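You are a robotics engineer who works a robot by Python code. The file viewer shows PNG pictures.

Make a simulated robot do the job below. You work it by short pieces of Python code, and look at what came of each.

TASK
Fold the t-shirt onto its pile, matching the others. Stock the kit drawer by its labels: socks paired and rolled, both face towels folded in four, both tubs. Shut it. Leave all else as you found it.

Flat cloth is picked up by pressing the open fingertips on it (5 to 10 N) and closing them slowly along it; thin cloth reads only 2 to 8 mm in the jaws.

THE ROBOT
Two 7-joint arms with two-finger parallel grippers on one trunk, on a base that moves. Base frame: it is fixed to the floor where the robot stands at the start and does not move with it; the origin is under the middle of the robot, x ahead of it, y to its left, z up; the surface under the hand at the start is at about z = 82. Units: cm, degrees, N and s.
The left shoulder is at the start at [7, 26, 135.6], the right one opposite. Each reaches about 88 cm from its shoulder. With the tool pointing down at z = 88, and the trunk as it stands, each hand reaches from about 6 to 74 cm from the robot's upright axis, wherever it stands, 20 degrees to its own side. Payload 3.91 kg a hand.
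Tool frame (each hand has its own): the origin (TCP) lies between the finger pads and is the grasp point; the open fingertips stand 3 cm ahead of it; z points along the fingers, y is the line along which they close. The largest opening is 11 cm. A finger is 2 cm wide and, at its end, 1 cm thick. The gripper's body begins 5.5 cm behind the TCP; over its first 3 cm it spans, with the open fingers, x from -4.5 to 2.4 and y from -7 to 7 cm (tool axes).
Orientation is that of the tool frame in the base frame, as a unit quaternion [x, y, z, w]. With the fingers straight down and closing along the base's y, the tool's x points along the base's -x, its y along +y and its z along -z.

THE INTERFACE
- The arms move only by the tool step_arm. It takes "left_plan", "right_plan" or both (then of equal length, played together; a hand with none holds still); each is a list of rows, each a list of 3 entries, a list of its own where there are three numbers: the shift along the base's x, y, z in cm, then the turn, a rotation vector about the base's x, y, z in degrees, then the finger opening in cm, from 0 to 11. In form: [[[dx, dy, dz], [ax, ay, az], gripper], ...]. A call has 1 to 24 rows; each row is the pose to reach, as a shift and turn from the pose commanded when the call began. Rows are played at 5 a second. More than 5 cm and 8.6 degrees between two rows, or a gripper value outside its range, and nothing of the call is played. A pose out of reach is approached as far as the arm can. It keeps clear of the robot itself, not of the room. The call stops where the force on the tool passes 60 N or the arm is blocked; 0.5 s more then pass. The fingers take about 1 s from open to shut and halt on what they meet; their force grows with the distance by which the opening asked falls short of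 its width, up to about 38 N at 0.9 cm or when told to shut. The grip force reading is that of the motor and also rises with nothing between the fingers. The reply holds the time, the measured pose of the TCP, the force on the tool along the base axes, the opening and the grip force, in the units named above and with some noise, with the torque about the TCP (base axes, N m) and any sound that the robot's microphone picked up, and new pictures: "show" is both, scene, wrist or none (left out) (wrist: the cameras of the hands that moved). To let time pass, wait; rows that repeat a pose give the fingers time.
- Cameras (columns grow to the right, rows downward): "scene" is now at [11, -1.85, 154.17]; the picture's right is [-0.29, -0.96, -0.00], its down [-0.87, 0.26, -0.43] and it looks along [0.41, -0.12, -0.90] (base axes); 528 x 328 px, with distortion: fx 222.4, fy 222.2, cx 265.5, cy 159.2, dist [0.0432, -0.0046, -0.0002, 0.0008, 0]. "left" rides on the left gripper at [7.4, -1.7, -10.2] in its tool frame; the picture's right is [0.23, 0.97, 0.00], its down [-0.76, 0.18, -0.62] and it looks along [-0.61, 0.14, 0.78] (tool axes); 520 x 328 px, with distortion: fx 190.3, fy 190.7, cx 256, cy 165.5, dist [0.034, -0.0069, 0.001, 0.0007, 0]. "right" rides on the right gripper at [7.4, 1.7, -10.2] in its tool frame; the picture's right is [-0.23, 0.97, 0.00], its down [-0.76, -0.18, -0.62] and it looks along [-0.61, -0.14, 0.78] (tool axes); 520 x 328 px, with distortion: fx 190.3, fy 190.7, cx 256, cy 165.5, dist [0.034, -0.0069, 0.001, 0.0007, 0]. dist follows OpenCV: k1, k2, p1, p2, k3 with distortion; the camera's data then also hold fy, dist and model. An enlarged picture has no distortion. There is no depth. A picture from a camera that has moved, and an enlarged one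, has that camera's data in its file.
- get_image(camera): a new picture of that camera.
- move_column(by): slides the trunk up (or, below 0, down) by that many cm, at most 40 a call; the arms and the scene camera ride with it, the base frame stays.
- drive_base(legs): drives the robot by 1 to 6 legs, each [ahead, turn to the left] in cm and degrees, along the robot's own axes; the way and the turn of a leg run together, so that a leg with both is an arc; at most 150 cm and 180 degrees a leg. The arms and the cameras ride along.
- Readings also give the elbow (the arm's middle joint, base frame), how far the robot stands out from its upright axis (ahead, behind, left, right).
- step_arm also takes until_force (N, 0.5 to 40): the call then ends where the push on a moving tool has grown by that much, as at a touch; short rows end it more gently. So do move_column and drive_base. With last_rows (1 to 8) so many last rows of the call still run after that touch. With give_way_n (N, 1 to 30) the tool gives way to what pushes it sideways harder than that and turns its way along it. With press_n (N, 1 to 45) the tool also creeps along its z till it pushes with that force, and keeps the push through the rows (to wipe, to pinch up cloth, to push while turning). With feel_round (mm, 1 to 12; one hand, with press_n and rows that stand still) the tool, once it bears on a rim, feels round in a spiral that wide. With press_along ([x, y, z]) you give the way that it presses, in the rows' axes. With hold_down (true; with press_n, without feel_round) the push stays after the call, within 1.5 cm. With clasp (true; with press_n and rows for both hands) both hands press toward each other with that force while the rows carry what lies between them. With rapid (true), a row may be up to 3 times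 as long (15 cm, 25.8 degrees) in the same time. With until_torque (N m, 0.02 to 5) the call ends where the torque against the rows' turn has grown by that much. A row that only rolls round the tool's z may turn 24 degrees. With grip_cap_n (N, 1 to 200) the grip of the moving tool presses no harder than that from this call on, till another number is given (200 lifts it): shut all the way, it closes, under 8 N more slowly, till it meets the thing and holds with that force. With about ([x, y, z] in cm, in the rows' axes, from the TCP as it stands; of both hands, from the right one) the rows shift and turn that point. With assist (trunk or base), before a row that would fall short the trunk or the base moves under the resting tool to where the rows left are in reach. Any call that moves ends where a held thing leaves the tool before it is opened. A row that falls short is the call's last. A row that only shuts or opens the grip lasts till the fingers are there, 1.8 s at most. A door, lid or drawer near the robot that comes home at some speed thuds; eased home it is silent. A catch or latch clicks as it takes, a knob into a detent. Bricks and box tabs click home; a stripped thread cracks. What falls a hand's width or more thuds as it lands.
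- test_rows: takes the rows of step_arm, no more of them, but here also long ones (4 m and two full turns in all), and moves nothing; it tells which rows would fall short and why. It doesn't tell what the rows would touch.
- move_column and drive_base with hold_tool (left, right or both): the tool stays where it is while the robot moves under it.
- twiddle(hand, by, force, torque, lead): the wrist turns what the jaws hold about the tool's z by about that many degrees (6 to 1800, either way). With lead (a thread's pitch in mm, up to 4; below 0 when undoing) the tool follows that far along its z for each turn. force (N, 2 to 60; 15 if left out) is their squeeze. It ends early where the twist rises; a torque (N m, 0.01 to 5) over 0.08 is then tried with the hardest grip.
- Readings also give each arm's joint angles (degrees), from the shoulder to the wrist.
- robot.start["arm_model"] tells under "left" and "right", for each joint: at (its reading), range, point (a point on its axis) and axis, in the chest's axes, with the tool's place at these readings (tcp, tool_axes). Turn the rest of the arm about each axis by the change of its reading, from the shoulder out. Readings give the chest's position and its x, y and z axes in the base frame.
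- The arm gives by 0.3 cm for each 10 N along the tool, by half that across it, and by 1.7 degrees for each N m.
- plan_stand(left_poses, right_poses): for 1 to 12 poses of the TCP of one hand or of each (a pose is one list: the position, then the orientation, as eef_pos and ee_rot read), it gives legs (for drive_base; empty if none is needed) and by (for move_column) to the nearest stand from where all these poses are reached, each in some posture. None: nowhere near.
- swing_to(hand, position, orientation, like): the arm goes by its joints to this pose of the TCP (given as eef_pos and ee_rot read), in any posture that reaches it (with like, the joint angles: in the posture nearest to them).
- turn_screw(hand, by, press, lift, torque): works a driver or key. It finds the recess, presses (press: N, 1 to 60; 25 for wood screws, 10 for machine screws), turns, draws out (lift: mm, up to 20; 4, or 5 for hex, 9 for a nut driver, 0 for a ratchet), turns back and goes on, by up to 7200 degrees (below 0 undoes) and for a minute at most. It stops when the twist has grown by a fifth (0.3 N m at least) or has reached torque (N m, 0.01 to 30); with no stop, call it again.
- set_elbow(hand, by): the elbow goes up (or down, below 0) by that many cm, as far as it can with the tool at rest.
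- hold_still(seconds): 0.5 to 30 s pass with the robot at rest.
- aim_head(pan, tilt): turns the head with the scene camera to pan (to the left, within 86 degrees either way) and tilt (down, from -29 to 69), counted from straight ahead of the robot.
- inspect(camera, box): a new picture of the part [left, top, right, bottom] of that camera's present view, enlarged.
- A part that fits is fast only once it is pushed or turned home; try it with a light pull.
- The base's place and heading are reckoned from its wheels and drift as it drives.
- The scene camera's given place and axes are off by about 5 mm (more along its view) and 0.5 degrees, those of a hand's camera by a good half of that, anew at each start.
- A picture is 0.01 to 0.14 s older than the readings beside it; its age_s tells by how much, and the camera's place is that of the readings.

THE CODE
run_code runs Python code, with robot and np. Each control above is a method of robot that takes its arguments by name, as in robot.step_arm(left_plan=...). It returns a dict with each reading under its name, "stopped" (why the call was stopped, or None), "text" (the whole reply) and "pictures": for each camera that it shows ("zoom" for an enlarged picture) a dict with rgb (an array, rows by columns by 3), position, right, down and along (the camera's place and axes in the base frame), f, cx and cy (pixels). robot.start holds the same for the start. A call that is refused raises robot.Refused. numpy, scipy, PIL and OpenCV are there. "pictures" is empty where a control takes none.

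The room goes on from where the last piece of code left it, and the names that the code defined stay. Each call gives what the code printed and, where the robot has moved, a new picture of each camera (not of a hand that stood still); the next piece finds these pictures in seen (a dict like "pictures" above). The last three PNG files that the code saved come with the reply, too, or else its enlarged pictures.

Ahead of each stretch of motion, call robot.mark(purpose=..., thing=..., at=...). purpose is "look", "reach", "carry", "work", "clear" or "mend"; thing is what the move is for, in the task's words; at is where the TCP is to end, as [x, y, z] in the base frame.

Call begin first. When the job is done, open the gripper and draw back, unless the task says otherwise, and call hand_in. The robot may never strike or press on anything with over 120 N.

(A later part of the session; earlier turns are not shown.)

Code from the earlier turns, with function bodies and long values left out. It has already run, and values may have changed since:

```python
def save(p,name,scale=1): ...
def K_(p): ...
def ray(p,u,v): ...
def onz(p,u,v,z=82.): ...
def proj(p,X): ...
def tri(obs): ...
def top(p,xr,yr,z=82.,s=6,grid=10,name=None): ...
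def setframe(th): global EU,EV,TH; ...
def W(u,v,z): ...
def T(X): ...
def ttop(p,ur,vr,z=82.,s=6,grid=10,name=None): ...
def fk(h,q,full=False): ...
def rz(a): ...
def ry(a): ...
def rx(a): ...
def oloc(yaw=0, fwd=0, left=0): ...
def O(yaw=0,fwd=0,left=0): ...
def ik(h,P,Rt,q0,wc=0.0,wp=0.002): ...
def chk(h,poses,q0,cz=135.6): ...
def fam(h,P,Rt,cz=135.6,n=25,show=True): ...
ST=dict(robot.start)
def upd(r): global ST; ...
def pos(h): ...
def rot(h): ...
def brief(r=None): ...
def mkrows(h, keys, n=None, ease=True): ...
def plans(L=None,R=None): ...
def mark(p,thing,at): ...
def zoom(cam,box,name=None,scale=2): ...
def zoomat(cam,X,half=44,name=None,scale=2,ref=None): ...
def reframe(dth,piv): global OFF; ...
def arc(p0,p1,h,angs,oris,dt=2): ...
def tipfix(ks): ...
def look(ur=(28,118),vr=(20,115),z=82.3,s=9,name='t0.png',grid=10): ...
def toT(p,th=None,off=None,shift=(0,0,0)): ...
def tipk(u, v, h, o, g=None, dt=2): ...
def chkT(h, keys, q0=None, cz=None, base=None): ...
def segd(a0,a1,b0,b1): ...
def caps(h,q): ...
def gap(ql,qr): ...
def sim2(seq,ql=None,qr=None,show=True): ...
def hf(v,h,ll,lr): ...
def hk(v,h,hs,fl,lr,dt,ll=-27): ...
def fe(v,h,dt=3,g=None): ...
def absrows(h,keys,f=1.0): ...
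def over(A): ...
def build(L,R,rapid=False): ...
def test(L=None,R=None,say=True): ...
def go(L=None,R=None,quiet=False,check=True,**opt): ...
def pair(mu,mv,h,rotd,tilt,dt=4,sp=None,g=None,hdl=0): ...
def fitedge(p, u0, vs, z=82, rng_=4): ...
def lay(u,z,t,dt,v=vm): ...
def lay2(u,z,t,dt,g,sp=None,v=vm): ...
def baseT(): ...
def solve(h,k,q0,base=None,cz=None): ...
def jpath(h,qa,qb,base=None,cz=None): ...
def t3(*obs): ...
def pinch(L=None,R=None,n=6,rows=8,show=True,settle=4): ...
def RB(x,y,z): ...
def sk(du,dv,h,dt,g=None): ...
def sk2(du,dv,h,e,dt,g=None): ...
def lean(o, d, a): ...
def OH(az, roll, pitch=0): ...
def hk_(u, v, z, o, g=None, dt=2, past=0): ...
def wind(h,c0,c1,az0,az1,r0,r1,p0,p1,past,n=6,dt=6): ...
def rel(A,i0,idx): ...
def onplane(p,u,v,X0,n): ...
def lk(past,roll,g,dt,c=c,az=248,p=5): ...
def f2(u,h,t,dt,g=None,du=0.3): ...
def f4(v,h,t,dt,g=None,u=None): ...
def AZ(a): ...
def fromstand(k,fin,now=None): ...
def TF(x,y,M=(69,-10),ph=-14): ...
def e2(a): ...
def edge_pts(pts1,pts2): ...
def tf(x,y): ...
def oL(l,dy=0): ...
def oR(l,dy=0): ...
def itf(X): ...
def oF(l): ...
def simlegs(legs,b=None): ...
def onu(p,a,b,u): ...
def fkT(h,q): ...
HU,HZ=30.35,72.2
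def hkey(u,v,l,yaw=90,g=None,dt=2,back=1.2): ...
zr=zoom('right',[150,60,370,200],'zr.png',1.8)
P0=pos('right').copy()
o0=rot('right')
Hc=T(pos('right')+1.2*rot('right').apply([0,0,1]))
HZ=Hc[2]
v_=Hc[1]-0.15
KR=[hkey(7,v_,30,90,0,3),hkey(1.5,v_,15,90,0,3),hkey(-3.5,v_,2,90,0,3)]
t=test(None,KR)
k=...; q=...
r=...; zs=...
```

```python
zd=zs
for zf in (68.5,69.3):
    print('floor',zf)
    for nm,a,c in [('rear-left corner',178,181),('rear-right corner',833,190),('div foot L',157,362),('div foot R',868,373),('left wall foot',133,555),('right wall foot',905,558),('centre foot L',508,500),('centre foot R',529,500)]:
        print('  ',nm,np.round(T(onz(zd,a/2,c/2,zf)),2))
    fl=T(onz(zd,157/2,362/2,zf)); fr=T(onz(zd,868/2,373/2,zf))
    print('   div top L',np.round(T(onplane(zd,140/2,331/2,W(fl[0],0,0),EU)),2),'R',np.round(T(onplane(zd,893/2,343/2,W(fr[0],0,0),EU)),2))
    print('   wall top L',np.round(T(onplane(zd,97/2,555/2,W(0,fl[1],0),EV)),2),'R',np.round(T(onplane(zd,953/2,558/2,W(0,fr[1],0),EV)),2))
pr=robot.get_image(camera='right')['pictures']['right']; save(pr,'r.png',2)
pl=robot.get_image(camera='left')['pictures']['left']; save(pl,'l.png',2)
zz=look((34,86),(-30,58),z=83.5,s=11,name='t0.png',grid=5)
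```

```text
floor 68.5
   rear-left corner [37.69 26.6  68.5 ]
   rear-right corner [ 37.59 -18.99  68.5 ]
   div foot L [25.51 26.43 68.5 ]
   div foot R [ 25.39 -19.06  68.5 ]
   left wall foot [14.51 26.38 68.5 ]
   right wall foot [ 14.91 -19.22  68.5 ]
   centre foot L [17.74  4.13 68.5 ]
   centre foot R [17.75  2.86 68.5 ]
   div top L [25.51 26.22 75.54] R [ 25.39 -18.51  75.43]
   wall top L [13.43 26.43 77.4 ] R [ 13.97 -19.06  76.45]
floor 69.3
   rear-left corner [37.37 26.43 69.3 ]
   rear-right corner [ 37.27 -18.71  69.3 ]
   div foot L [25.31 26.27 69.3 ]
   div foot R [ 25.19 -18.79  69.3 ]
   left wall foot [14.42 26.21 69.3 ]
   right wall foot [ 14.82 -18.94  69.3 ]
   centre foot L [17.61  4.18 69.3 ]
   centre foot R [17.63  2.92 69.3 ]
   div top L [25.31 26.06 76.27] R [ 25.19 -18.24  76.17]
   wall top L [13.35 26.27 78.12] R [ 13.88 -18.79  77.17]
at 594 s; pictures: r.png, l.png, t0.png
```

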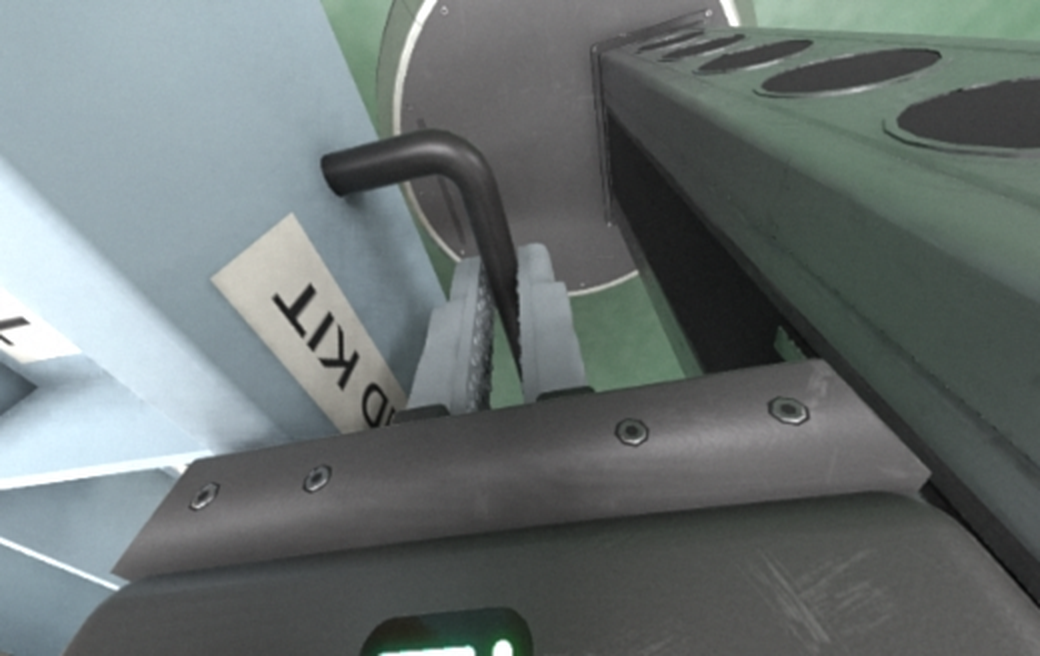

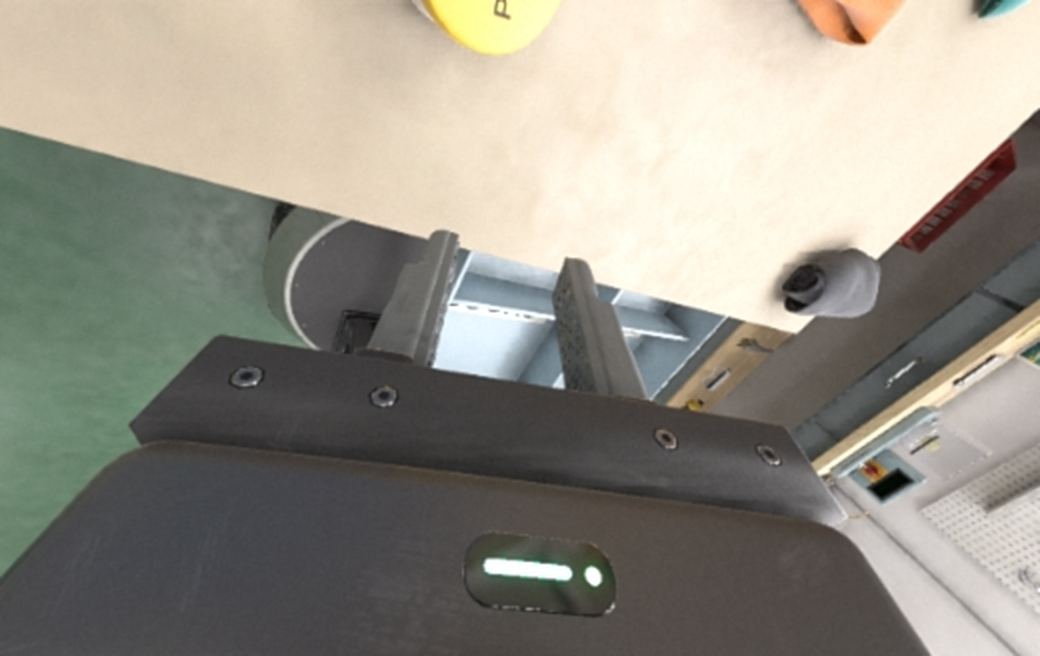

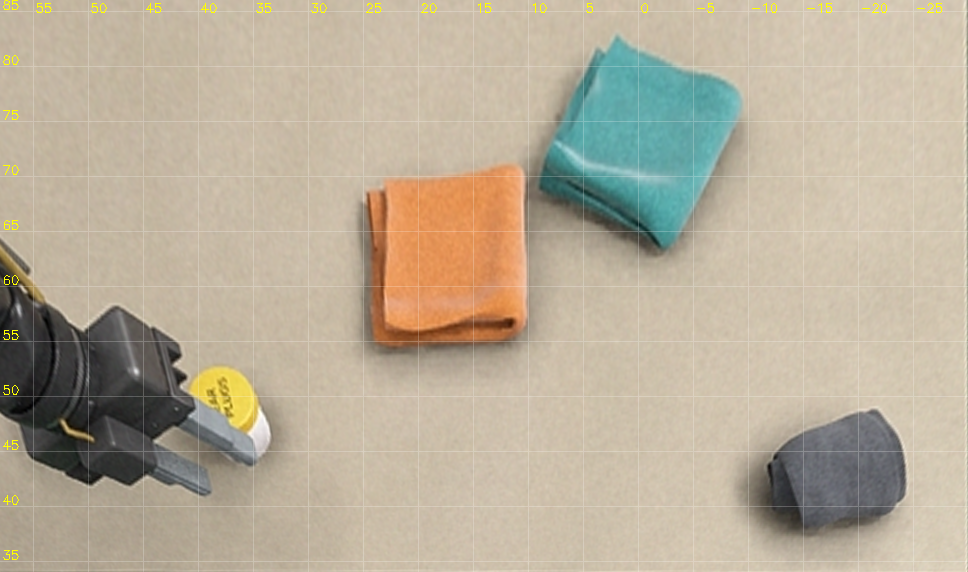

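```python
P=pos('right'); o=rot('right')
KR=[(None,None,2.8,2),(P+[0,0,5],None,2.8,2),(W(0,-2,86),O(90),3,3),(W(20,-11,94),O(90,4),7,5),(W(41.5,-18.3,96),O(90,8),11,6)]
t=test(None,KR)
mark('reach','socks',W(42.3,-18.3,85.5))
r=go(R=KR)
pr=robot.get_image(camera='right')['pictures']['right']
ttop(pr,(32,54),(-30,-6),z=85,s=32,grid=2,name='tt.png')
zs=zoom('scene',[305,150,393,205],'zs.png',1.6)
```

```text
TEST(20 rows): right hand would fall short: row 9, 10, 11, 12, 13, 14, 15, 16, 17, 18, 19, 20 (row 9: joint 4 at its end (1 is at the shoulder); short by 1.1 cm and 0.0 degrees; another posture of the arm reaches the last pose; with assist the robot looks for a place from which the rows are in reach)
Traceback (most recent call last):
  File "code153", line 5, in <module>
    r=go(R=KR)
  File "code38", line 30, in go
    if 'every row is in reach' not in t: raise RuntimeError(t)
                                         ^^^^^^^^^^^^^^^^^^^^^
RuntimeError: right hand would fall short: row 9, 10, 11, 12, 13, 14, 15, 16, 17, 18, 19, 20 (row 9: joint 4 at its end (1 is at the shoulder); short by 1.1 cm and 0.0 degrees; another posture of the arm reaches the last pose; with assist the robot looks for a place from which the rows are in reach)
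at 594 s; pictures: scene
```

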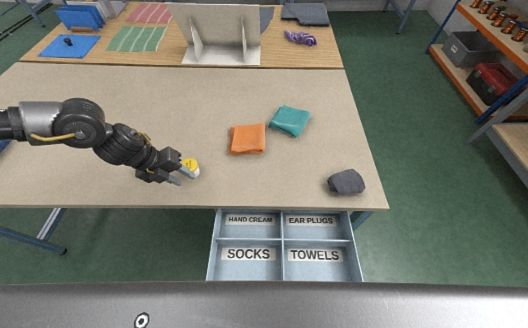

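```python
def simR(keys,h='right',q=None,base=None,cz=None):
    q=np.array(ST[h+'_joint angles'],float) if q is None else q
    for k in keys:
        if k[0] is None: continue
        q,e,ea=solve(h,(k[0],k[1] if k[1] is not None else rot(h)),q,base,cz); print(np.round(T(k[0])).astype(int),np.round(q).astype(int),'%.1f %.1f'%(e,ea))
    return q
KR=[(None,None,2.8,2),(P+[0,0,5],None,2.8,2),(W(2,0,84.5),O(90),3,2),(W(20,-3,86),O(90),6,5),(W(33,-11,92),O(90),10,4),(W(41.5,-18.3,94.5),O(90,6),11,3)]
t=test(None,KR)
back=[(W(42.3,-18.3,85.5),O(90,6)),(W(42,-17,96),O(90,6)),(W(34,0,96),O(90,6)),(W(22,13,90),O(90,6)),(W(20,14,81),O(90,6)),(W(11,14,72.5),O(90,6))]
q=simR(KR+back)
test(None,KR+[(a,b_,11,2) for a,b_ in back])
```

```text
TEST(18 rows): right hand would fall short: row 6, 7, 8, 9, 10, 11, 12, 13, 14, 15, 16, 17, 18 (row 6: the arm would meet the robot's body; short by 4.3 cm and 1.0 degrees; another posture of the arm reaches the last pose; with assist the robot looks for a place from which the rows are in reach)
[-4  0 79] [  2  26 -95 124 -16 -98  21] 0.0 0.0
[ 2  0 84] [  -3   25  -82  135    2 -109   -8] 0.0 0.0
[20 -3 86] [  -7   10  -38  128    8 -115  -57] 0.2 0.8
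[ 33 -11  92] [   1    0   -9  123    0 -115  -81] 2.1 8.9
[ 41 -18  94] [  14    1    3  113    0 -115  -93] 1.4 5.7
[ 42 -18  86] [  12    1    2  100    2 -106  -94] 0.0 0.0
[ 42 -17  96] [  14    0    1  114    0 -115  -91] 1.8 7.4
[34  0 96] [   8   -1  -28  122    0 -115  -62] 2.2 9.5
[22 13 90] [   7   -2  -58  116    0 -115  -31] 0.8 3.2
[20 14 81] [   6    0  -64  103    1 -103  -27] 0.0 0.0
[11 14 72] [  5   5 -81  94   6 -90 -14] 0.0 0.0
TEST(75 rows): right hand would fall short: row 5, 6, 7, 8, 9, 10, 11, 12, 13, 14, 15, 16, 17, 18, 19, 20, 21, 22, 23, 24 (row 5: the arm would meet the robot's body; short by 0.9 cm and 0.0 degrees; another posture of the arm reaches the last pose; with assist the robot looks for a place from which the rows are in reach)
at 594 s; pictures: scene
```

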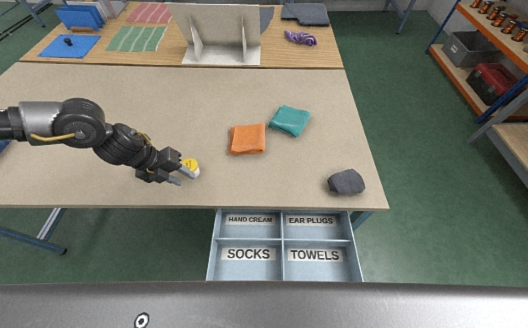

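```python
b=baseT()
for cz in (136,140):
    print('chest',cz)
    ks=[(W(-3,0,82),O(90,2)),(W(6,-2,85),O(90,8)),(W(22,-8,88),O(90,15)),(W(33,-13,93),O(90,15)),(W(41,-18.3,95),O(90,15)),(W(42.3,-18.3,85.5),O(90,15)),(W(42,-17,96),O(90,15)),(W(34,0,96),O(90,15)),(W(22,13,90),O(90,15)),(W(20,14,81),O(90,15)),(W(12,14,72.5),O(90,15))]
    q=simR(ks,cz=cz)
    b2=(b[0],b[1],20)
    def oT(yaw,a,c): return lean(lean(O(yaw),AZ(yaw-180),a),AZ(yaw-90),c)
    for yaw0 in (180,0):
        print(' towels yaw',yaw0); s=0 if yaw0==180 else -180
        def oT(ph,a,c): return lean(lean(O(yaw0+ph),AZ(ph),a),AZ(ph+90),c)
        ks=[(W(18,10,86),O(90 if s==0 else 60,15)),(W(40,8,94),O(135 if s==0 else 30,18)),tipk(63,11.5,0.8,oT(0,20,10)),tipk(60,10,18,oT(0,20,0)),tipk(34,0,18,oT(0,20,0)),tipk(14,-2,3,oT(0,20,0)),tipk(14,-11,-10.5,oT(0,20,15)),tipk(40,-8,10,oT(-10,20,0)),tipk(71,-5,0.8,oT(-24,22,10))]
        simR(ks,q=q,base=b2,cz=cz)
```

```text
chest 136
[-3  0 82] [  2  26 -94 123 -16 -97  20] 0.0 0.0
[ 6 -2 85] [  3  30 -83 129  -9 -99   4] 0.0 0.0
[22 -8 88] [ -4  29 -52 129  17 -96 -49] 0.0 0.0
[ 33 -13  93] [   2   17  -28  125   29 -107  -86] 0.0 0.0
[ 41 -18  95] [  10   10  -12  114   29 -109 -104] 0.0 0.0
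[ 42 -18  86] [   7    1   -2   98   24  -90 -111] 0.0 0.0
[ 42 -17  96] [  12    7   -9  113   19 -110  -98] 0.0 0.0
[34  0 96] [  12    8  -41  120    9 -113  -57] 0.0 0.0
[22 13 90] [  15    4  -73  112    4 -108  -20] 0.0 0.0
[20 14 81] [ 15   5 -81  98   6 -93 -14] 0.0 0.0
[12 14 72] [ 13   4 -98  85  13 -81  -5] 0.0 0.0
 towels yaw 180
[18 10 86] [  18   22  -90  122   16 -105    3] 0.0 0.0
[40  8 94] [  14   17  -42  118   19 -109  -91] 0.0 0.0
[62 11 86] [  32    7  -12   62  -29  -67 -120] 0.0 0.0
[ 59  10 103] [  33   -2   -2   91  -28 -108 -132] 0.0 0.0
[ 33   0 103] [  65   37 -124  144   74 -115 -117] 1.8 0.3
[13 -2 88] [  40   26 -133  136    9 -109  -42] 0.0 0.1
[ 13 -12  74] [  33   16 -147  107  -84 -102   73] 1.1 4.7
[39 -8 95] [  84   38 -128  131  -72  -47   34] 0.0 0.0
[70 -5 86] [  73   27 -120   49  -35   -8  -13] 0.0 0.0
 towels yaw 0
[18 10 86] [  20   22  -92  122   19 -106   33] 0.0 0.0
[40  8 94] [  19   21  -53  117   35 -110    9] 0.0 0.0
[62 11 86] [ 29  -4   0  65   7 -71  16] 0.0 0.0
[ 59  10 103] [  34    4  -17   92    6 -107   28] 0.0 0.0
[ 33   0 103] [  65   36 -124  144   74 -115   63] 1.8 0.3
[13 -2 88] [  39   26 -133  136    9 -109  138] 0.0 0.1
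[ 13 -12  74] [   9   45 -120  107   62  -46   82] 0.0 0.0
[39 -8 95] [  22   47  -71  131   69 -107   34] 0.0 0.0
[70 -5 86] [ 34   7   7  54   6 -65  31] 0.0 0.0
chest 140
[-3  0 82] [  5  25 -97 115 -19 -89  26] 0.0 0.0
[ 6 -2 85] [  4  30 -84 122 -16 -92  11] 0.0 0.0
[22 -8 88] [-12  22 -36 123  -9 -88 -40] 0.0 0.1
[ 33 -13  93] [ -6   4  -9 119   1 -98 -80] 0.0 0.0
[ 41 -18  95] [   6    1    2  109    4 -101  -95] 0.0 0.0
[ 42 -18  86] [  6  -1   4  92   1 -83 -95] 0.0 0.0
[ 42 -17  96] [   8    1    0  109    3 -102  -92] 0.0 0.0
[34  0 96] [   7    6  -36  115    0 -106  -53] 0.0 0.0
[22 13 90] [  13    5  -73  106    0 -101  -17] 0.0 0.0
[20 14 81] [ 14   4 -81  90   3 -86 -11] 0.0 0.0
[12 14 72] [ 12   2 -97  75  13 -73  -5] 0.0 0.0
 towels yaw 180
[18 10 86] [ 16  22 -90 115  16 -98   3] 0.0 0.0
[40  8 94] [   9   14  -36  113    9 -101  -87] 0.0 0.0
[62 11 86] [  34    9  -20   53  -27  -58 -115] 0.0 0.0
[ 59  10 103] [  31    0   -3   87  -31 -102 -127] 0.0 0.0
[ 33   0 103] [  -8  -15    9  141  -39 -115 -140] 0.0 0.2
[13 -2 88] [  -9   29  -57  128  -67 -104  -32] 0.0 0.1
[ 13 -12  74] [  29   12 -147   97  -84  -99   75] 2.3 9.0
[39 -8 95] [  76   41 -122  124  -69  -50   25] 0.0 0.0
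[70 -5 86] [  66   23 -118   37  -32   -4  -18] 0.0 0.0
 towels yaw 0
[18 10 86] [ 19  22 -94 115  24 -98  30] 0.0 0.0
[40  8 94] [  15   20  -51  112   36 -102    6] 0.0 0.0
[62 11 86] [ 30  -4   0  56   3 -63  19] 0.0 0.0
[ 59  10 103] [  31    4  -16   89    4 -101   30] 0.0 0.0
[ 33   0 103] [  25   40  -73  141   38 -115   58] 0.1 0.3
[13 -2 88] [  27   32 -114  129  -12 -102  142] 0.0 0.1
[ 13 -12  74] [   6   43 -115   98   53  -43   89] 0.0 0.0
[39 -8 95] [   9   40  -55  125   65 -100   25] 0.0 0.1
[70 -5 86] [ 36   8   6  43   4 -56  33] 0.0 0.0
at 594 s; pictures: none, as the robot has not moved
```

```python
mark('clear','kit drawer',pos('right')+[0,0,8])
r=go(R=[(pos('right')+[0,0,0.4],None,2.8,3)],quiet=True)
r=upd(robot.move_column(by=8)); brief()
P=pos('right')
KR=[(P+[0,0,2.2]+0.8*EU,O(90,3),3,1),(W(6,-2,86),O(90,8),4,3),(W(22,-8,89),O(90,13),7,4),(W(33,-13.5,93.5),O(90,15),10,3),(W(40,-18.3,95),O(90,15),11,3)]
t=test(None,KR)
mark('reach','socks',W(42.3,-18.3,86))
r=go(R=KR)
pr=robot.get_image(camera='right')['pictures']['right']
ttop(pr,(32,54),(-30,-6),z=85,s=32,grid=2,name='tt.png')
zs=zoom('scene',[300,155,388,210],'zs.png',1.6)
```

```text
t=597.5 stopped=None
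 left T[ 37.74  34.72 102.57] F[-0.2  0.3  0.3] open 4.08 gf 0.1 q[  85   52 -112  114  -43   -6  -20] el[ 24.  64. 136.]
 right T[-3.76  0.25 81.74] F[-0.6 -0.3  0.2] open 2.86 gf 0.0 q[   6   24 -101  114  -16  -90   27] el[  3. -29. 104.]
 base T[-7.7  9.3] hd 0.7 chest z 139.8
TEST(14 rows): every row is in reach
t=600.7 stopped=None
 left T[ 37.7   34.69 102.61] F[-0.1  0.4  0.3] open 4.08 gf 0.1 q[  85   52 -112  114  -43   -6  -20] el[ 24.  64. 136.]
 right T[ 40.05 -18.27  95.1 ] F[-0.3  0.1  0.2] open 10.94 gf 0.2 q[   6    6   -7  111   22 -102 -104] el[  7. -20. 103.]
 base T[-7.7  9.3] hd 0.7 chest z 139.8
 right joints allow a turn about the tool's z of: [70.0, -90.0]
at 601 s; pictures: scene, right, left, tt.png, zs.png
```

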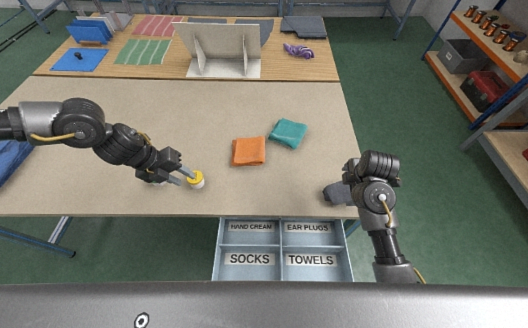

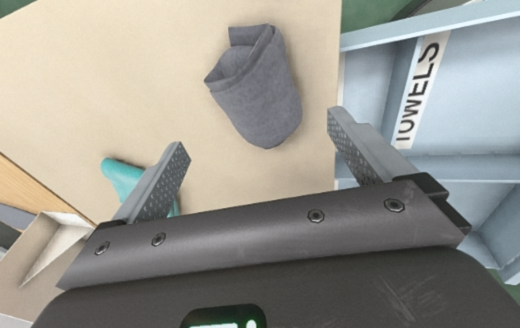

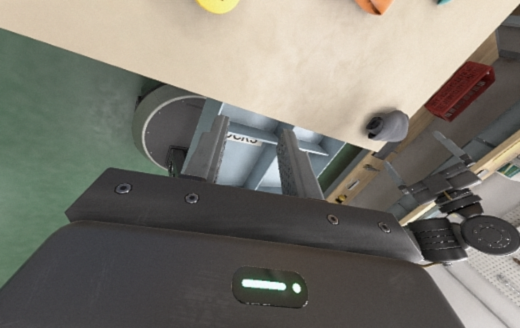

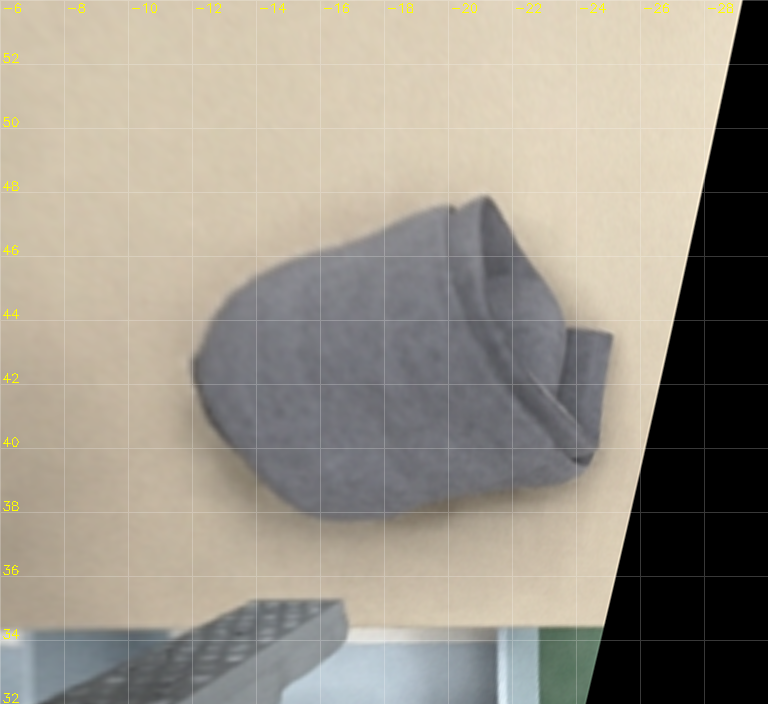

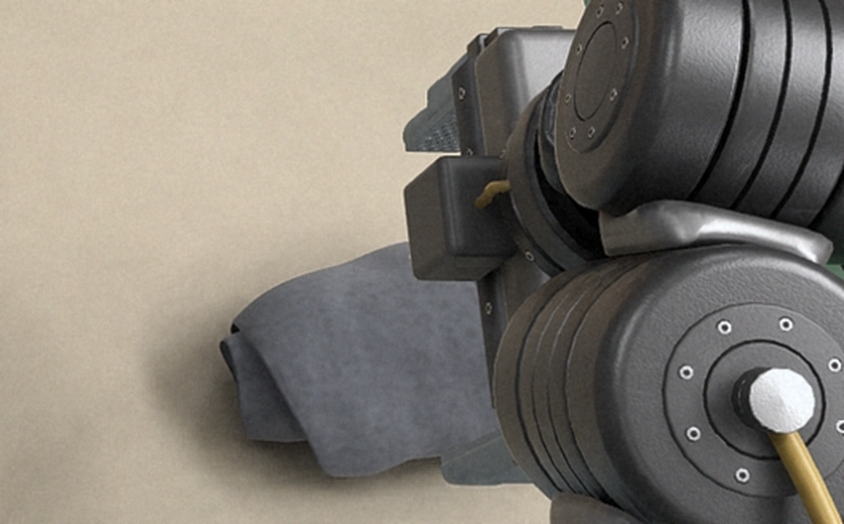

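```python
oS=lean(O(99),AZ(9),11)
k1=tipk(42.3,-18.1,7,oS,11,2); k2=tipk(42.6,-18.1,1.5,oS,11,4); k3=tipk(42.6,-18.1,0.9,oS,0,6)
mark('reach','socks',k3[0])
r=go(R=[k1,k2],quiet=True)
r=go(R=[k3,(None,None,0,3)],grip_cap_n=18)
zr=zoom('right',[150,40,370,180],'zr.png',1.6)
```

```text
t=604.8 stopped=None
 left T[ 37.7   34.69 102.63] F[-0.2  0.4  0.3] open 4.08 gf 0.1 q[  85   52 -112  114  -43   -6  -20] el[ 24.  64. 136.]
 right T[ 42.06 -18.21  85.85] F[-0.6  0.   0.1] open 6.55 gf 0.4 q[   8   -2    3   92   17  -88 -118] el[  8. -15. 103.]
 base T[-7.7  9.3] hd 0.7 chest z 139.8
 left_mean force: [-0.19, 0.31, 0.2]
 right_mean force: [-0.78, -0.22, 0.37]
 right joints allow a turn about the tool's z of: [130.0, -190.0]
at 605 s; pictures: scene, right, zr.png
```

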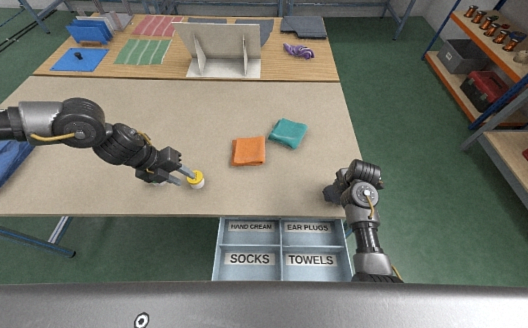

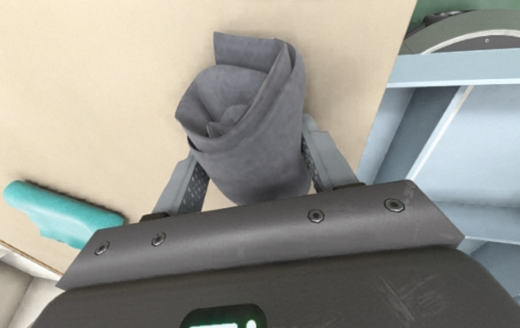

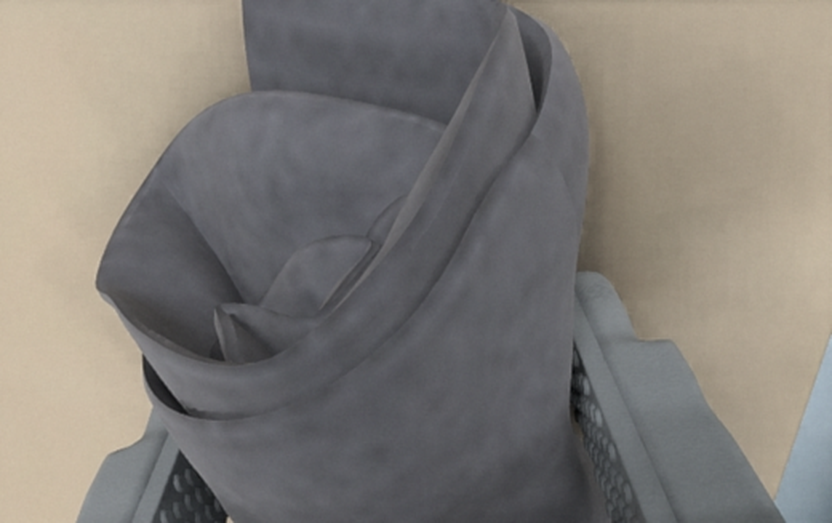

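```python
r=upd(robot.hold_still(seconds=1.5)); brief()
zr=zoom('right',[130,0,390,200],'zr.png',1.6)
```

```text
t=609.4 stopped=None
 left T[ 37.67  34.71 102.63] F[-0.1  0.4  0.2] open 4.08 gf 0.1 q[  85   52 -112  114  -43   -6  -20] el[ 24.  64. 136.]
 right T[ 42.09 -18.18  85.98] F[-0.2  0.6  2.8] open 2.02 gf 16.0 q[   8   -2    3   92   16  -89 -117] el[  8. -16. 103.]
 base T[-7.7  9.3] hd 0.7 chest z 139.8
 left_mean force: [-0.1, 0.37, 0.28]
 right_mean force: [-0.27, 0.58, 2.94]
at 609 s; pictures: scene, right, zr.png
```

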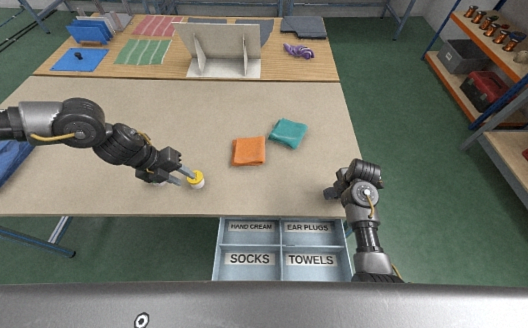

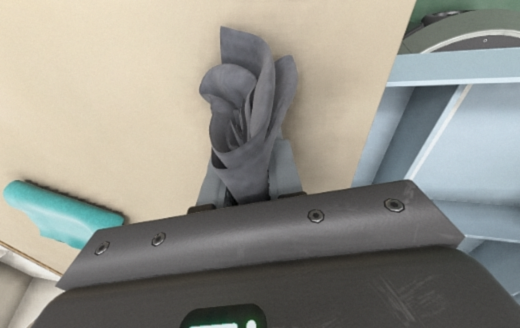

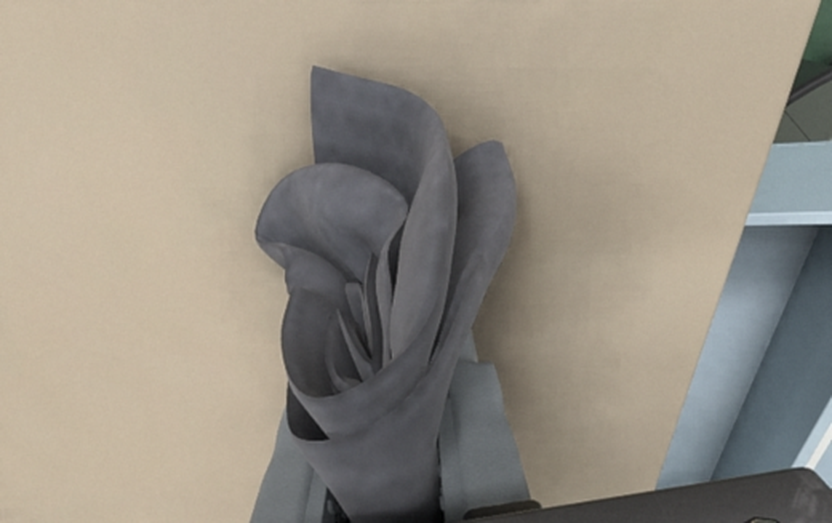

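```python
oS2=lean(O(90),EU,13)
KR=[(pos('right')+[0,0,4],None,0,2),(W(40,-14,94.5),lean(O(96),AZ(6),14),0,3),(W(31,3,93),oS2,0,5),(W(20.5,14.5,86),oS2,0,5)]
test(None,KR+[(W(20,14.5,77),oS2,0,3),(W(12,14.5,73),oS2,0,3)])
mark('carry','socks',W(12.5,14.5,73))
r=go(R=KR)
pl=robot.get_image(camera='left')['pictures']['left']
zl=zoomat('left',pos('right')-[0,0,3],half=70,name='zl.png',scale=1.7,ref=pl)
zr=zoom('right',[130,0,390,200],'zr.png',1.6)
```

```text
TEST(21 rows): every row is in reach
t=613.3 stopped=None
 left T[ 37.7   34.66 102.63] F[0.  0.3 0.2] open 4.08 gf 0.0 q[  85   52 -112  114  -43   -6  -20] el[ 24.  64. 136.]
 right T[20.46 14.42 85.87] F[-0.2 -0.2 -0.1] open 1.99 gf 15.1 q[ 14   3 -80  98  16 -95 -25] el[  9. -16. 103.]
 base T[-7.7  9.3] hd 0.7 chest z 139.7
 right joints allow a turn about the tool's z of: [240.0, -210.0]
at 614 s; pictures: scene, right, zl.png, zr.png
```

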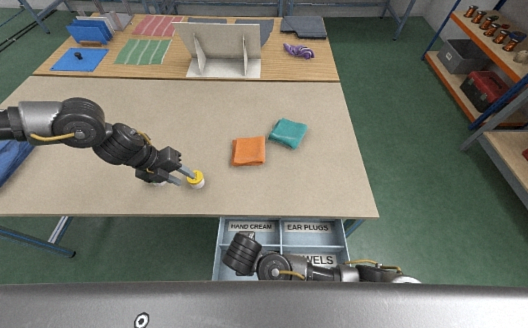

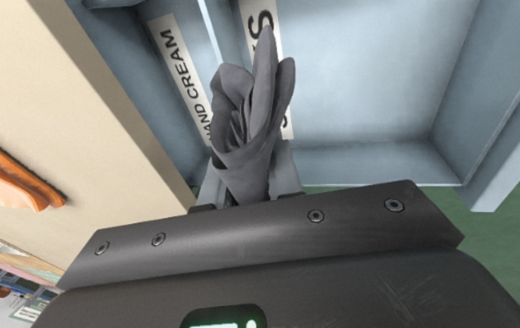

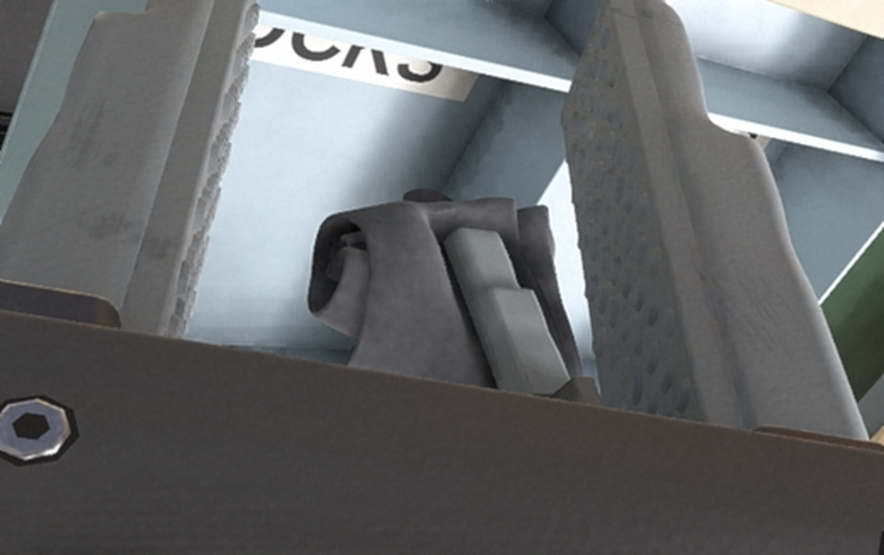

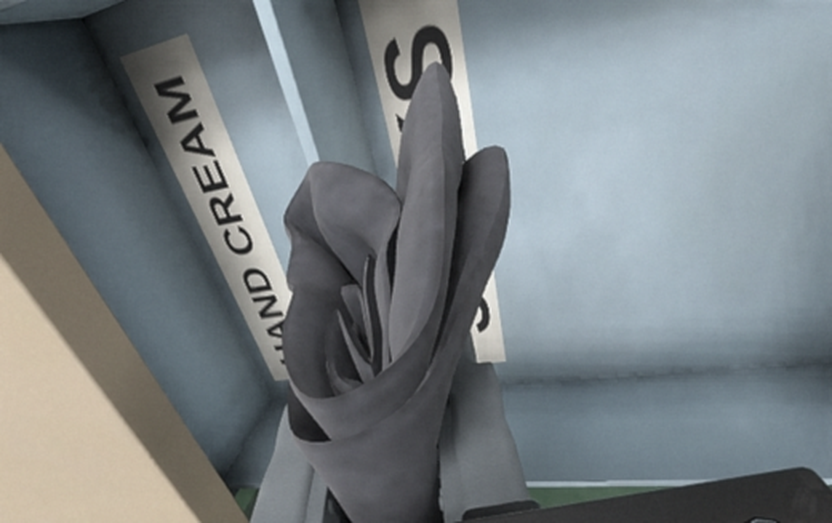

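```python
t3((zr,505/1.6,361/1.6),(zd,173/2,444/2))
t3((zr,188/1.6,35/1.6),(zd,475/2,255/2))
t3((zr,122/1.6,55/1.6),(zd,476/2,199/2))
t3((zr,188/1.6,35/1.6),(pr,437,0)) if False else None
prn=seen['right']
for z in (68.5,69,69.5): print(z,np.round(T(onz(prn,428,141,z)),2))
print(np.round(T(onz(prn,463,186,77.3)),2),np.round(T(onz(prn,469,211,79.1)),2),np.round(T(onz(prn,493,212,79.1)),2))
t3((zl,463/1.7,101/1.7),(zd,478/2,449/2))
```

```text
[20.59 24.99 67.16] [0.3 0.3]
[32.6   5.53 68.67] [0.42 0.42]
[36.61  5.42 68.46] [0.4 0.4]
68.5 [ 2.12 26.09 68.5 ]
69 [ 2.39 25.74 69.  ]
69.5 [ 2.65 25.38 69.5 ]
[ 2.42 25.76 77.3 ] [ 2.19 27.5  79.1 ] [ 0.43 27.51 79.1 ]
[20.57  5.89 68.75] [0.05 0.05]
at 614 s; pictures: none, as the robot has not moved
```

```python
KR=[(W(20.2,15,78.5),oS2,0,3),(W(18,15,75.8),oS2,0,2),(W(14.5,15,73.6),oS2,0,3),(W(13,15,73.0),oS2,0,2)]
r=go(R=KR)
zr=zoom('right',[130,0,390,200],'zr0.png',1.5)
if not r['stopped'] and abs(r['right_force'][2])<12:
    mark('clear','socks',W(15,15,86))
    r=go(R=[(W(15.2,15,73.5),lean(O(90),EU,9),9.5,9),(None,None,9.5,2)])
    zr=zoom('right',[110,0,410,220],'zr.png',1.5)
```

```text
t=616.4 stopped=None
 left T[ 37.67  34.7  102.63] F[-0.3  0.3  0. ] open 4.08 gf 0.1 q[  85   52 -112  114  -43   -6  -20] el[ 24.  64. 136.]
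 right T[12.96 15.05 73.  ] F[ 0.1 -0.4  0.3] open 1.99 gf 15.6 q[  8   0 -89  74  20 -73 -19] el[  5. -14. 102.]
 base T[-7.7  9.3] hd 0.7 chest z 139.7
 right joints allow a turn about the tool's z of: [70.0, -170.0]
t=618.7 stopped=None
 left T[ 37.69  34.71 102.62] F[-0.2  0.2  0. ] open 4.08 gf 0.0 q[  85   52 -112  114  -43   -6  -20] el[ 24.  64. 136.]
 right T[15.21 15.03 73.52] F[-0.3  0.   0. ] open 9.54 gf 0.2 q[  6  -1 -78  74  13 -75 -23] el[  4. -13. 102.]
 base T[-7.7  9.3] hd 0.7 chest z 139.7
 left_mean force: [-0.22, 0.27, 0.04]
 right_mean force: [-0.19, -0.1, 0.05]
 right joints allow a turn about the tool's z of: [60.0, -210.0]
at 619 s; pictures: scene, right, zr0.png, zr.png
```

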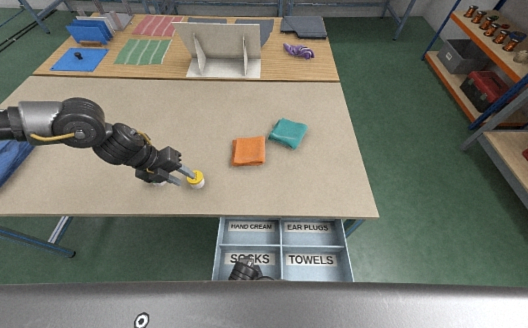

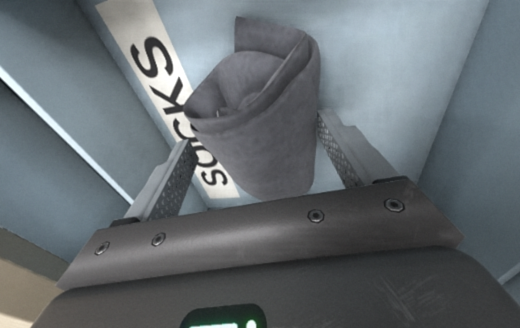

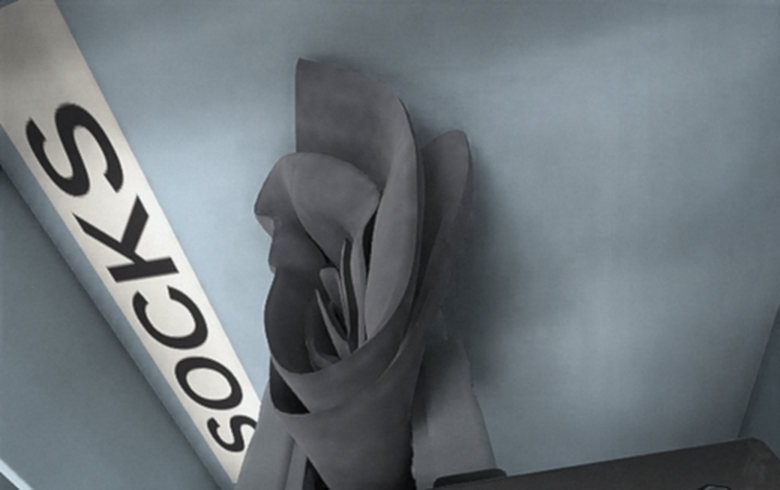

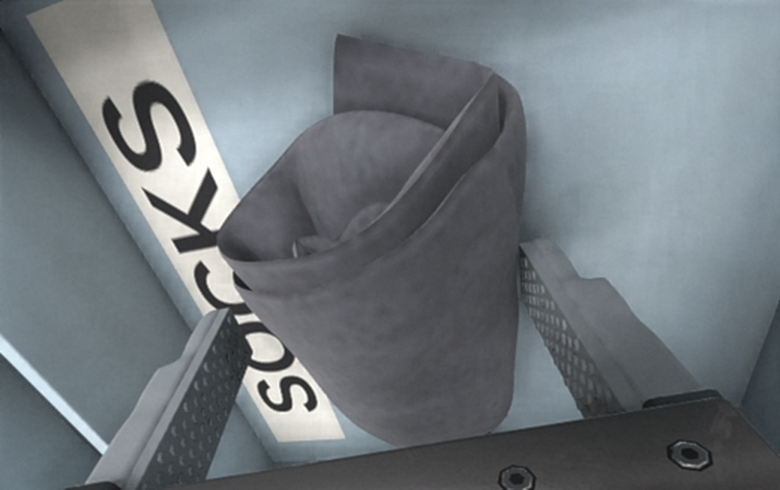

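```python
def oT(ph,a,c): return lean(lean(O(180+ph),AZ(ph),a),AZ(ph+90),c)
FIN2=(baseT()[0],baseT()[1],20.0)
kpre=tipk(58,10.5,10,oT(0,20,6),5.5,8)
kk=fromstand(kpre,FIN2)
KR=[(W(15.4,15,79.5),lean(O(90),EU,9),10,3),(W(18,13,86),lean(O(95),EU,13),9,2),(W(32,4,92),lean(O(125),EU,18),7,4),kk]
simR(KR); test(None,KR)
mark('clear','socks',KR[1][0])
r=go(R=KR[:2],quiet=True)
prS=robot.get_image(camera='right')['pictures']['right']; save(prS,'r_socks.png',1.6)
mark('reach','face towel',tipk(63,11.5,0.8,oT(0,20,10))[0])
r=go(R=KR[2:],quiet=True)
r=upd(robot.drive_base(legs=[[0,19.3]])); brief()
```

```text
[15 15 80] [  8   2 -80  89  13 -86 -22] 0.0 0.0
[18 13 86] [ 13   6 -82 103  10 -97 -22] 0.0 0.0
[32  4 92] [ 10  10 -51 110   1 -98 -73] 0.0 0.0
[ 54 -11  95] [  25    3   -5   83  -38  -87 -116] 0.0 0.0
TEST(18 rows): every row is in reach
t=625.5 stopped=None
 left T[ 26.52  48.37 102.62] F[-0.2  0.5  0.1] open 4.08 gf 0.1 q[  85   52 -112  114  -43   -6  -20] el[  4.  71. 136.]
 right T[56.82 10.41 94.8 ] F[-0.4 -0.2  0. ] open 5.42 gf 0.0 q[  23    2   -8   85  -17  -88 -135] el[ 25.  -7. 106.]
 base T[-8.1  8.9] hd 20.4 chest z 139.7
at 626 s; pictures: scene, right, left, r_socks.png
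```

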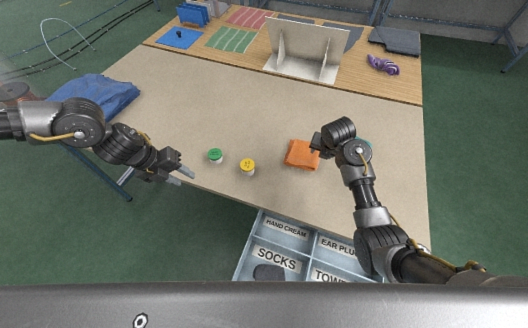

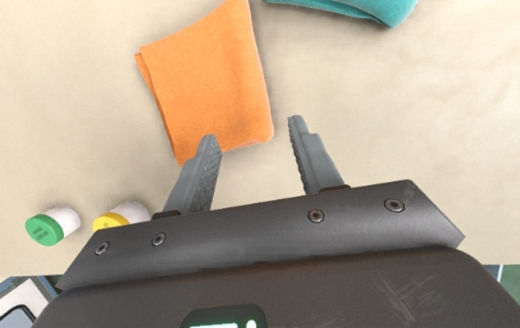

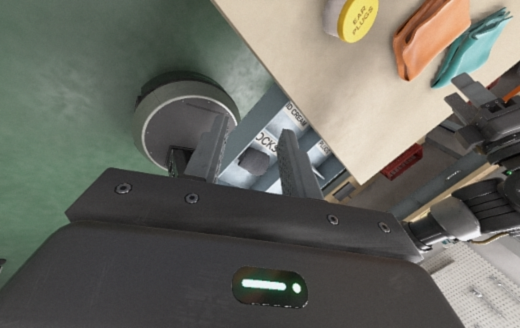

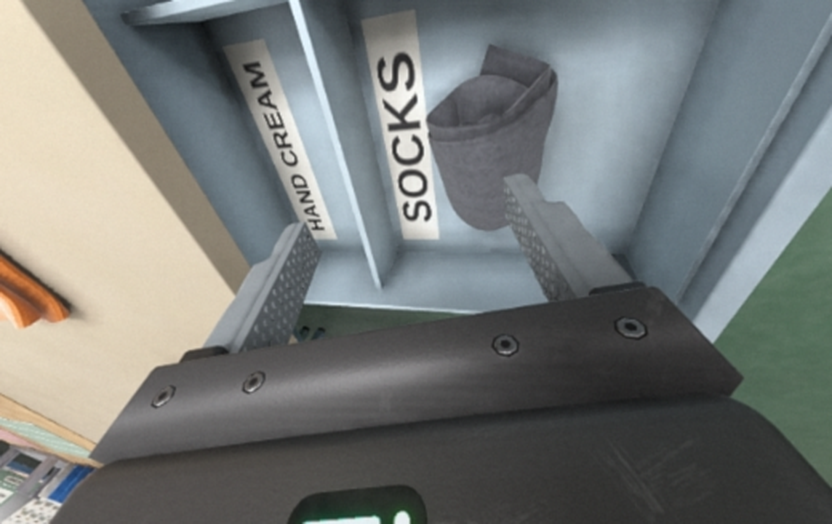

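```python
pr=seen['right']; ps=seen['scene']
zr=zoom('right',[115,0,375,175],'zr.png',1.8)
zd2=zoom('scene',[225,195,385,294],'zs.png',2)
ttop(pr,(50,74),(4,28),z=83.2,s=30,grid=2,name='tt.png')
print('table edge',[np.round(T(onz(pr,*p,82)),2) for p in [(10,277),(510,278)]],[np.round(T(onz(ps,*p,82)),2) for p in [(262,207),(140,162),(431,259)]])
```

```text
table edge [array([32.52, 80.39, 82.  ]), array([ 32.12, -16.11,  82.  ])] [array([34.19, 25.91, 82.  ]), array([35.52, 80.69, 82.  ]), array([ 36.65, -30.29,  82.  ])]
at 626 s; pictures: zr.png, zs.png, tt.png
```

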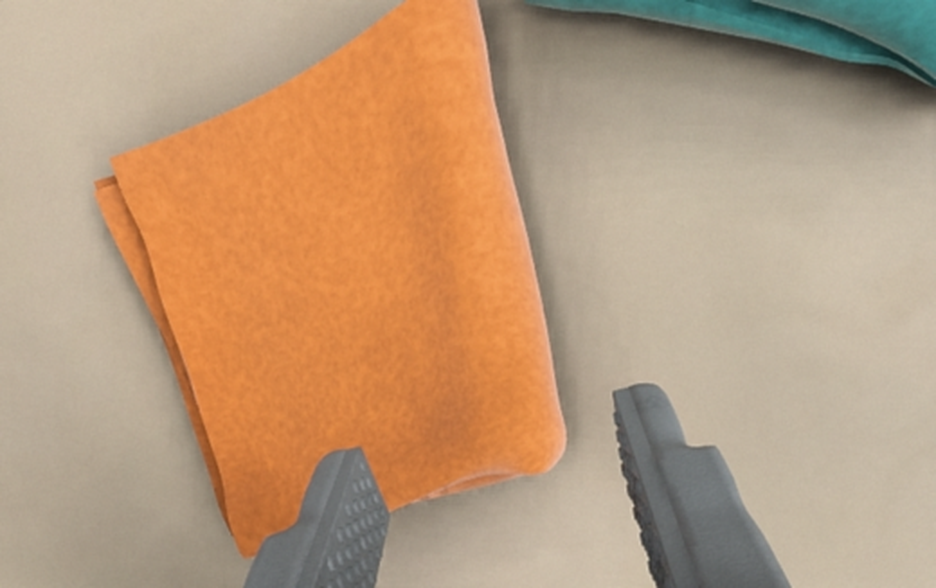

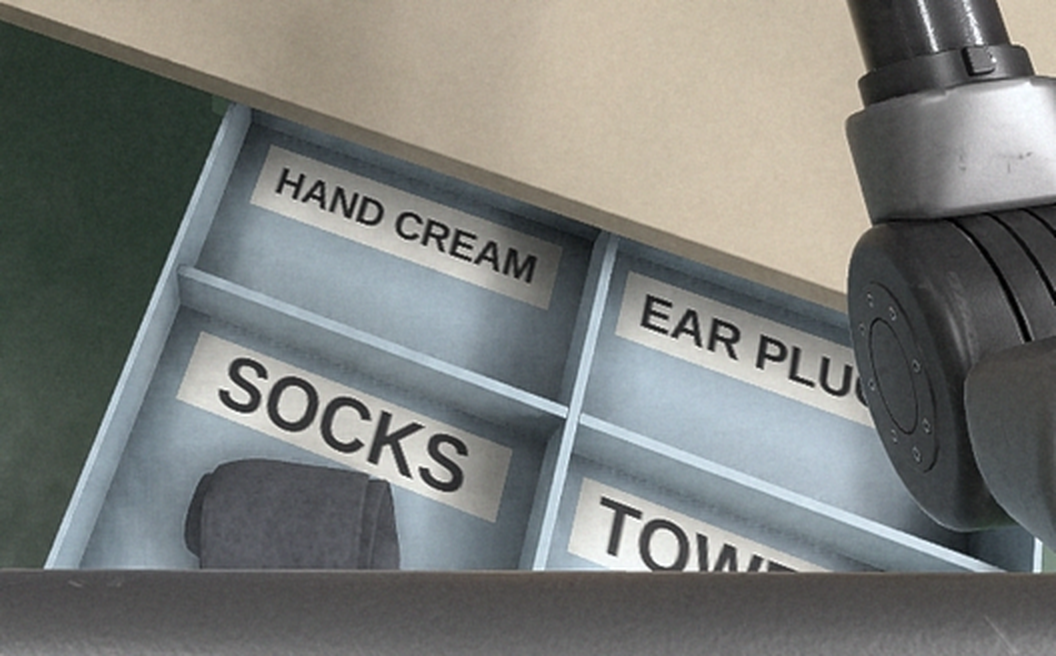

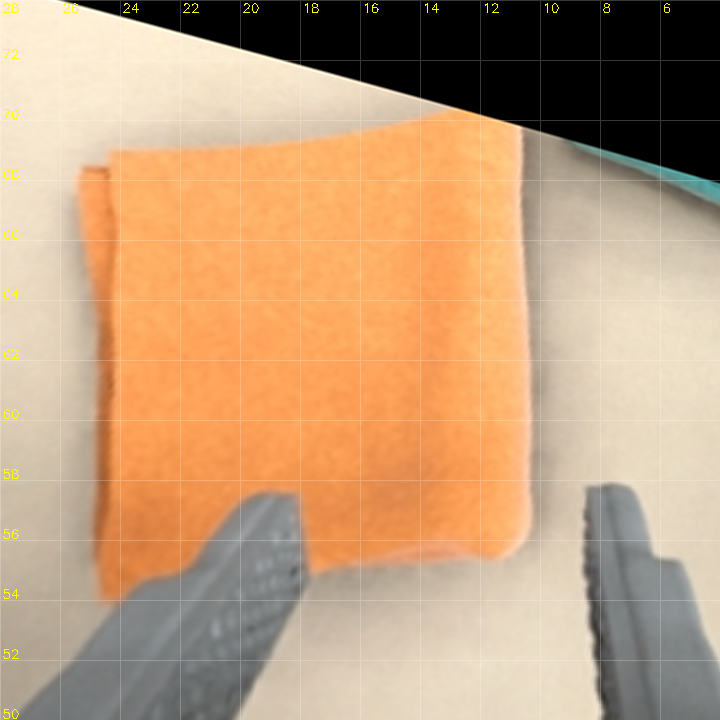

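```python
for a,c in [((173,444),(177,399)),((478,449),(496,521)),((537,257),(615,333)),((200,195),(270,145))]:
    print(np.round(T(onz(zd,a[0]/2,a[1]/2,68.8))[:2],2),np.round(T(onz(zd2,c[0]/2,c[1]/2,68.8))[:2],2))
def carry_keys(al,g=0,h0=0):
    f=-13.2+h0   # drawer floor relative to table top
    return [tipk(60,11,14,oT(0,al,2),g,5),tipk(36,3,14,oT(0,al+4,0),g,6),tipk(22,-1,8,oT(0,al+2,0),g,4),tipk(14,-1,f+14,oT(0,al,0),g,3),tipk(14,-5.5,f+7.5,oT(0,al,5),g,3),tipk(14,-10.5,f+2.6,oT(0,al,10),g,3)]
for al in (18,22):
    ks=[tipk(62.9,12,1.0,oT(0,al,10),4.6,4)]+carry_keys(al)
    print(al); simR(ks); test(None,ks)
```

```text
[20.58 24.73] [20.12 25.01]
[20.52  5.92] [20.31  6.16]
[32.52  1.8 ] [32.38  2.19]
[36.57 24.89] [36.15 25.19]
18
[62 12 86] [  33    4  -10   52  -19  -63 -131] 0.0 0.0
[59 11 99] [  31    1   -5   81  -27  -95 -128] 0.0 0.0
[35  3 99] [  -4    6  -15  131  -25 -109 -121] 0.0 0.0
[21 -1 93] [ -18   21  -29  136  -45 -101  -81] 0.0 0.0
[13 -1 86] [ -2  30 -66 124 -59 -99 -33] 0.0 0.0
[13 -6 79] [  43   16 -143  113  -45  -84   26] 0.0 0.2
[ 13 -11  74] [  32   10 -147   99  -84  -92   72] 2.1 7.9
TEST(31 rows): right hand would fall short: row 22, 23, 24 (row 22: joint 3 at its end (1 is at the shoulder); short by 0.6 cm and 0.0 degrees; another posture of the arm reaches the last pose; with assist the robot looks for a place from which the rows are in reach)
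22
[62 12 86] [  31    5  -14   56  -16  -61 -130] 0.0 0.0
[59 11 99] [  29    3  -11   84  -24  -92 -127] 0.0 0.0
[35  3 99] [  -3   13  -21  132  -26 -107 -111] 0.0 0.0
[21 -1 93] [ -12   27  -40  136  -49 -104  -66] 0.0 0.0
[13 -1 86] [   3   30  -75  123  -60 -104  -24] 0.0 0.0
[13 -6 79] [  36   19 -133  111  -59  -90   31] 0.0 0.1
[ 13 -11  74] [  31   10 -147   97  -84  -94   73] 1.5 5.6
TEST(31 rows): right hand would fall short: row 23, 24 (row 23: joint 3 at its end (1 is at the shoulder); short by 3.2 cm and 2.0 degrees; another posture of the arm reaches the last pose; with assist the robot looks for a place from which the rows are in reach)
at 626 s; pictures: scene
```

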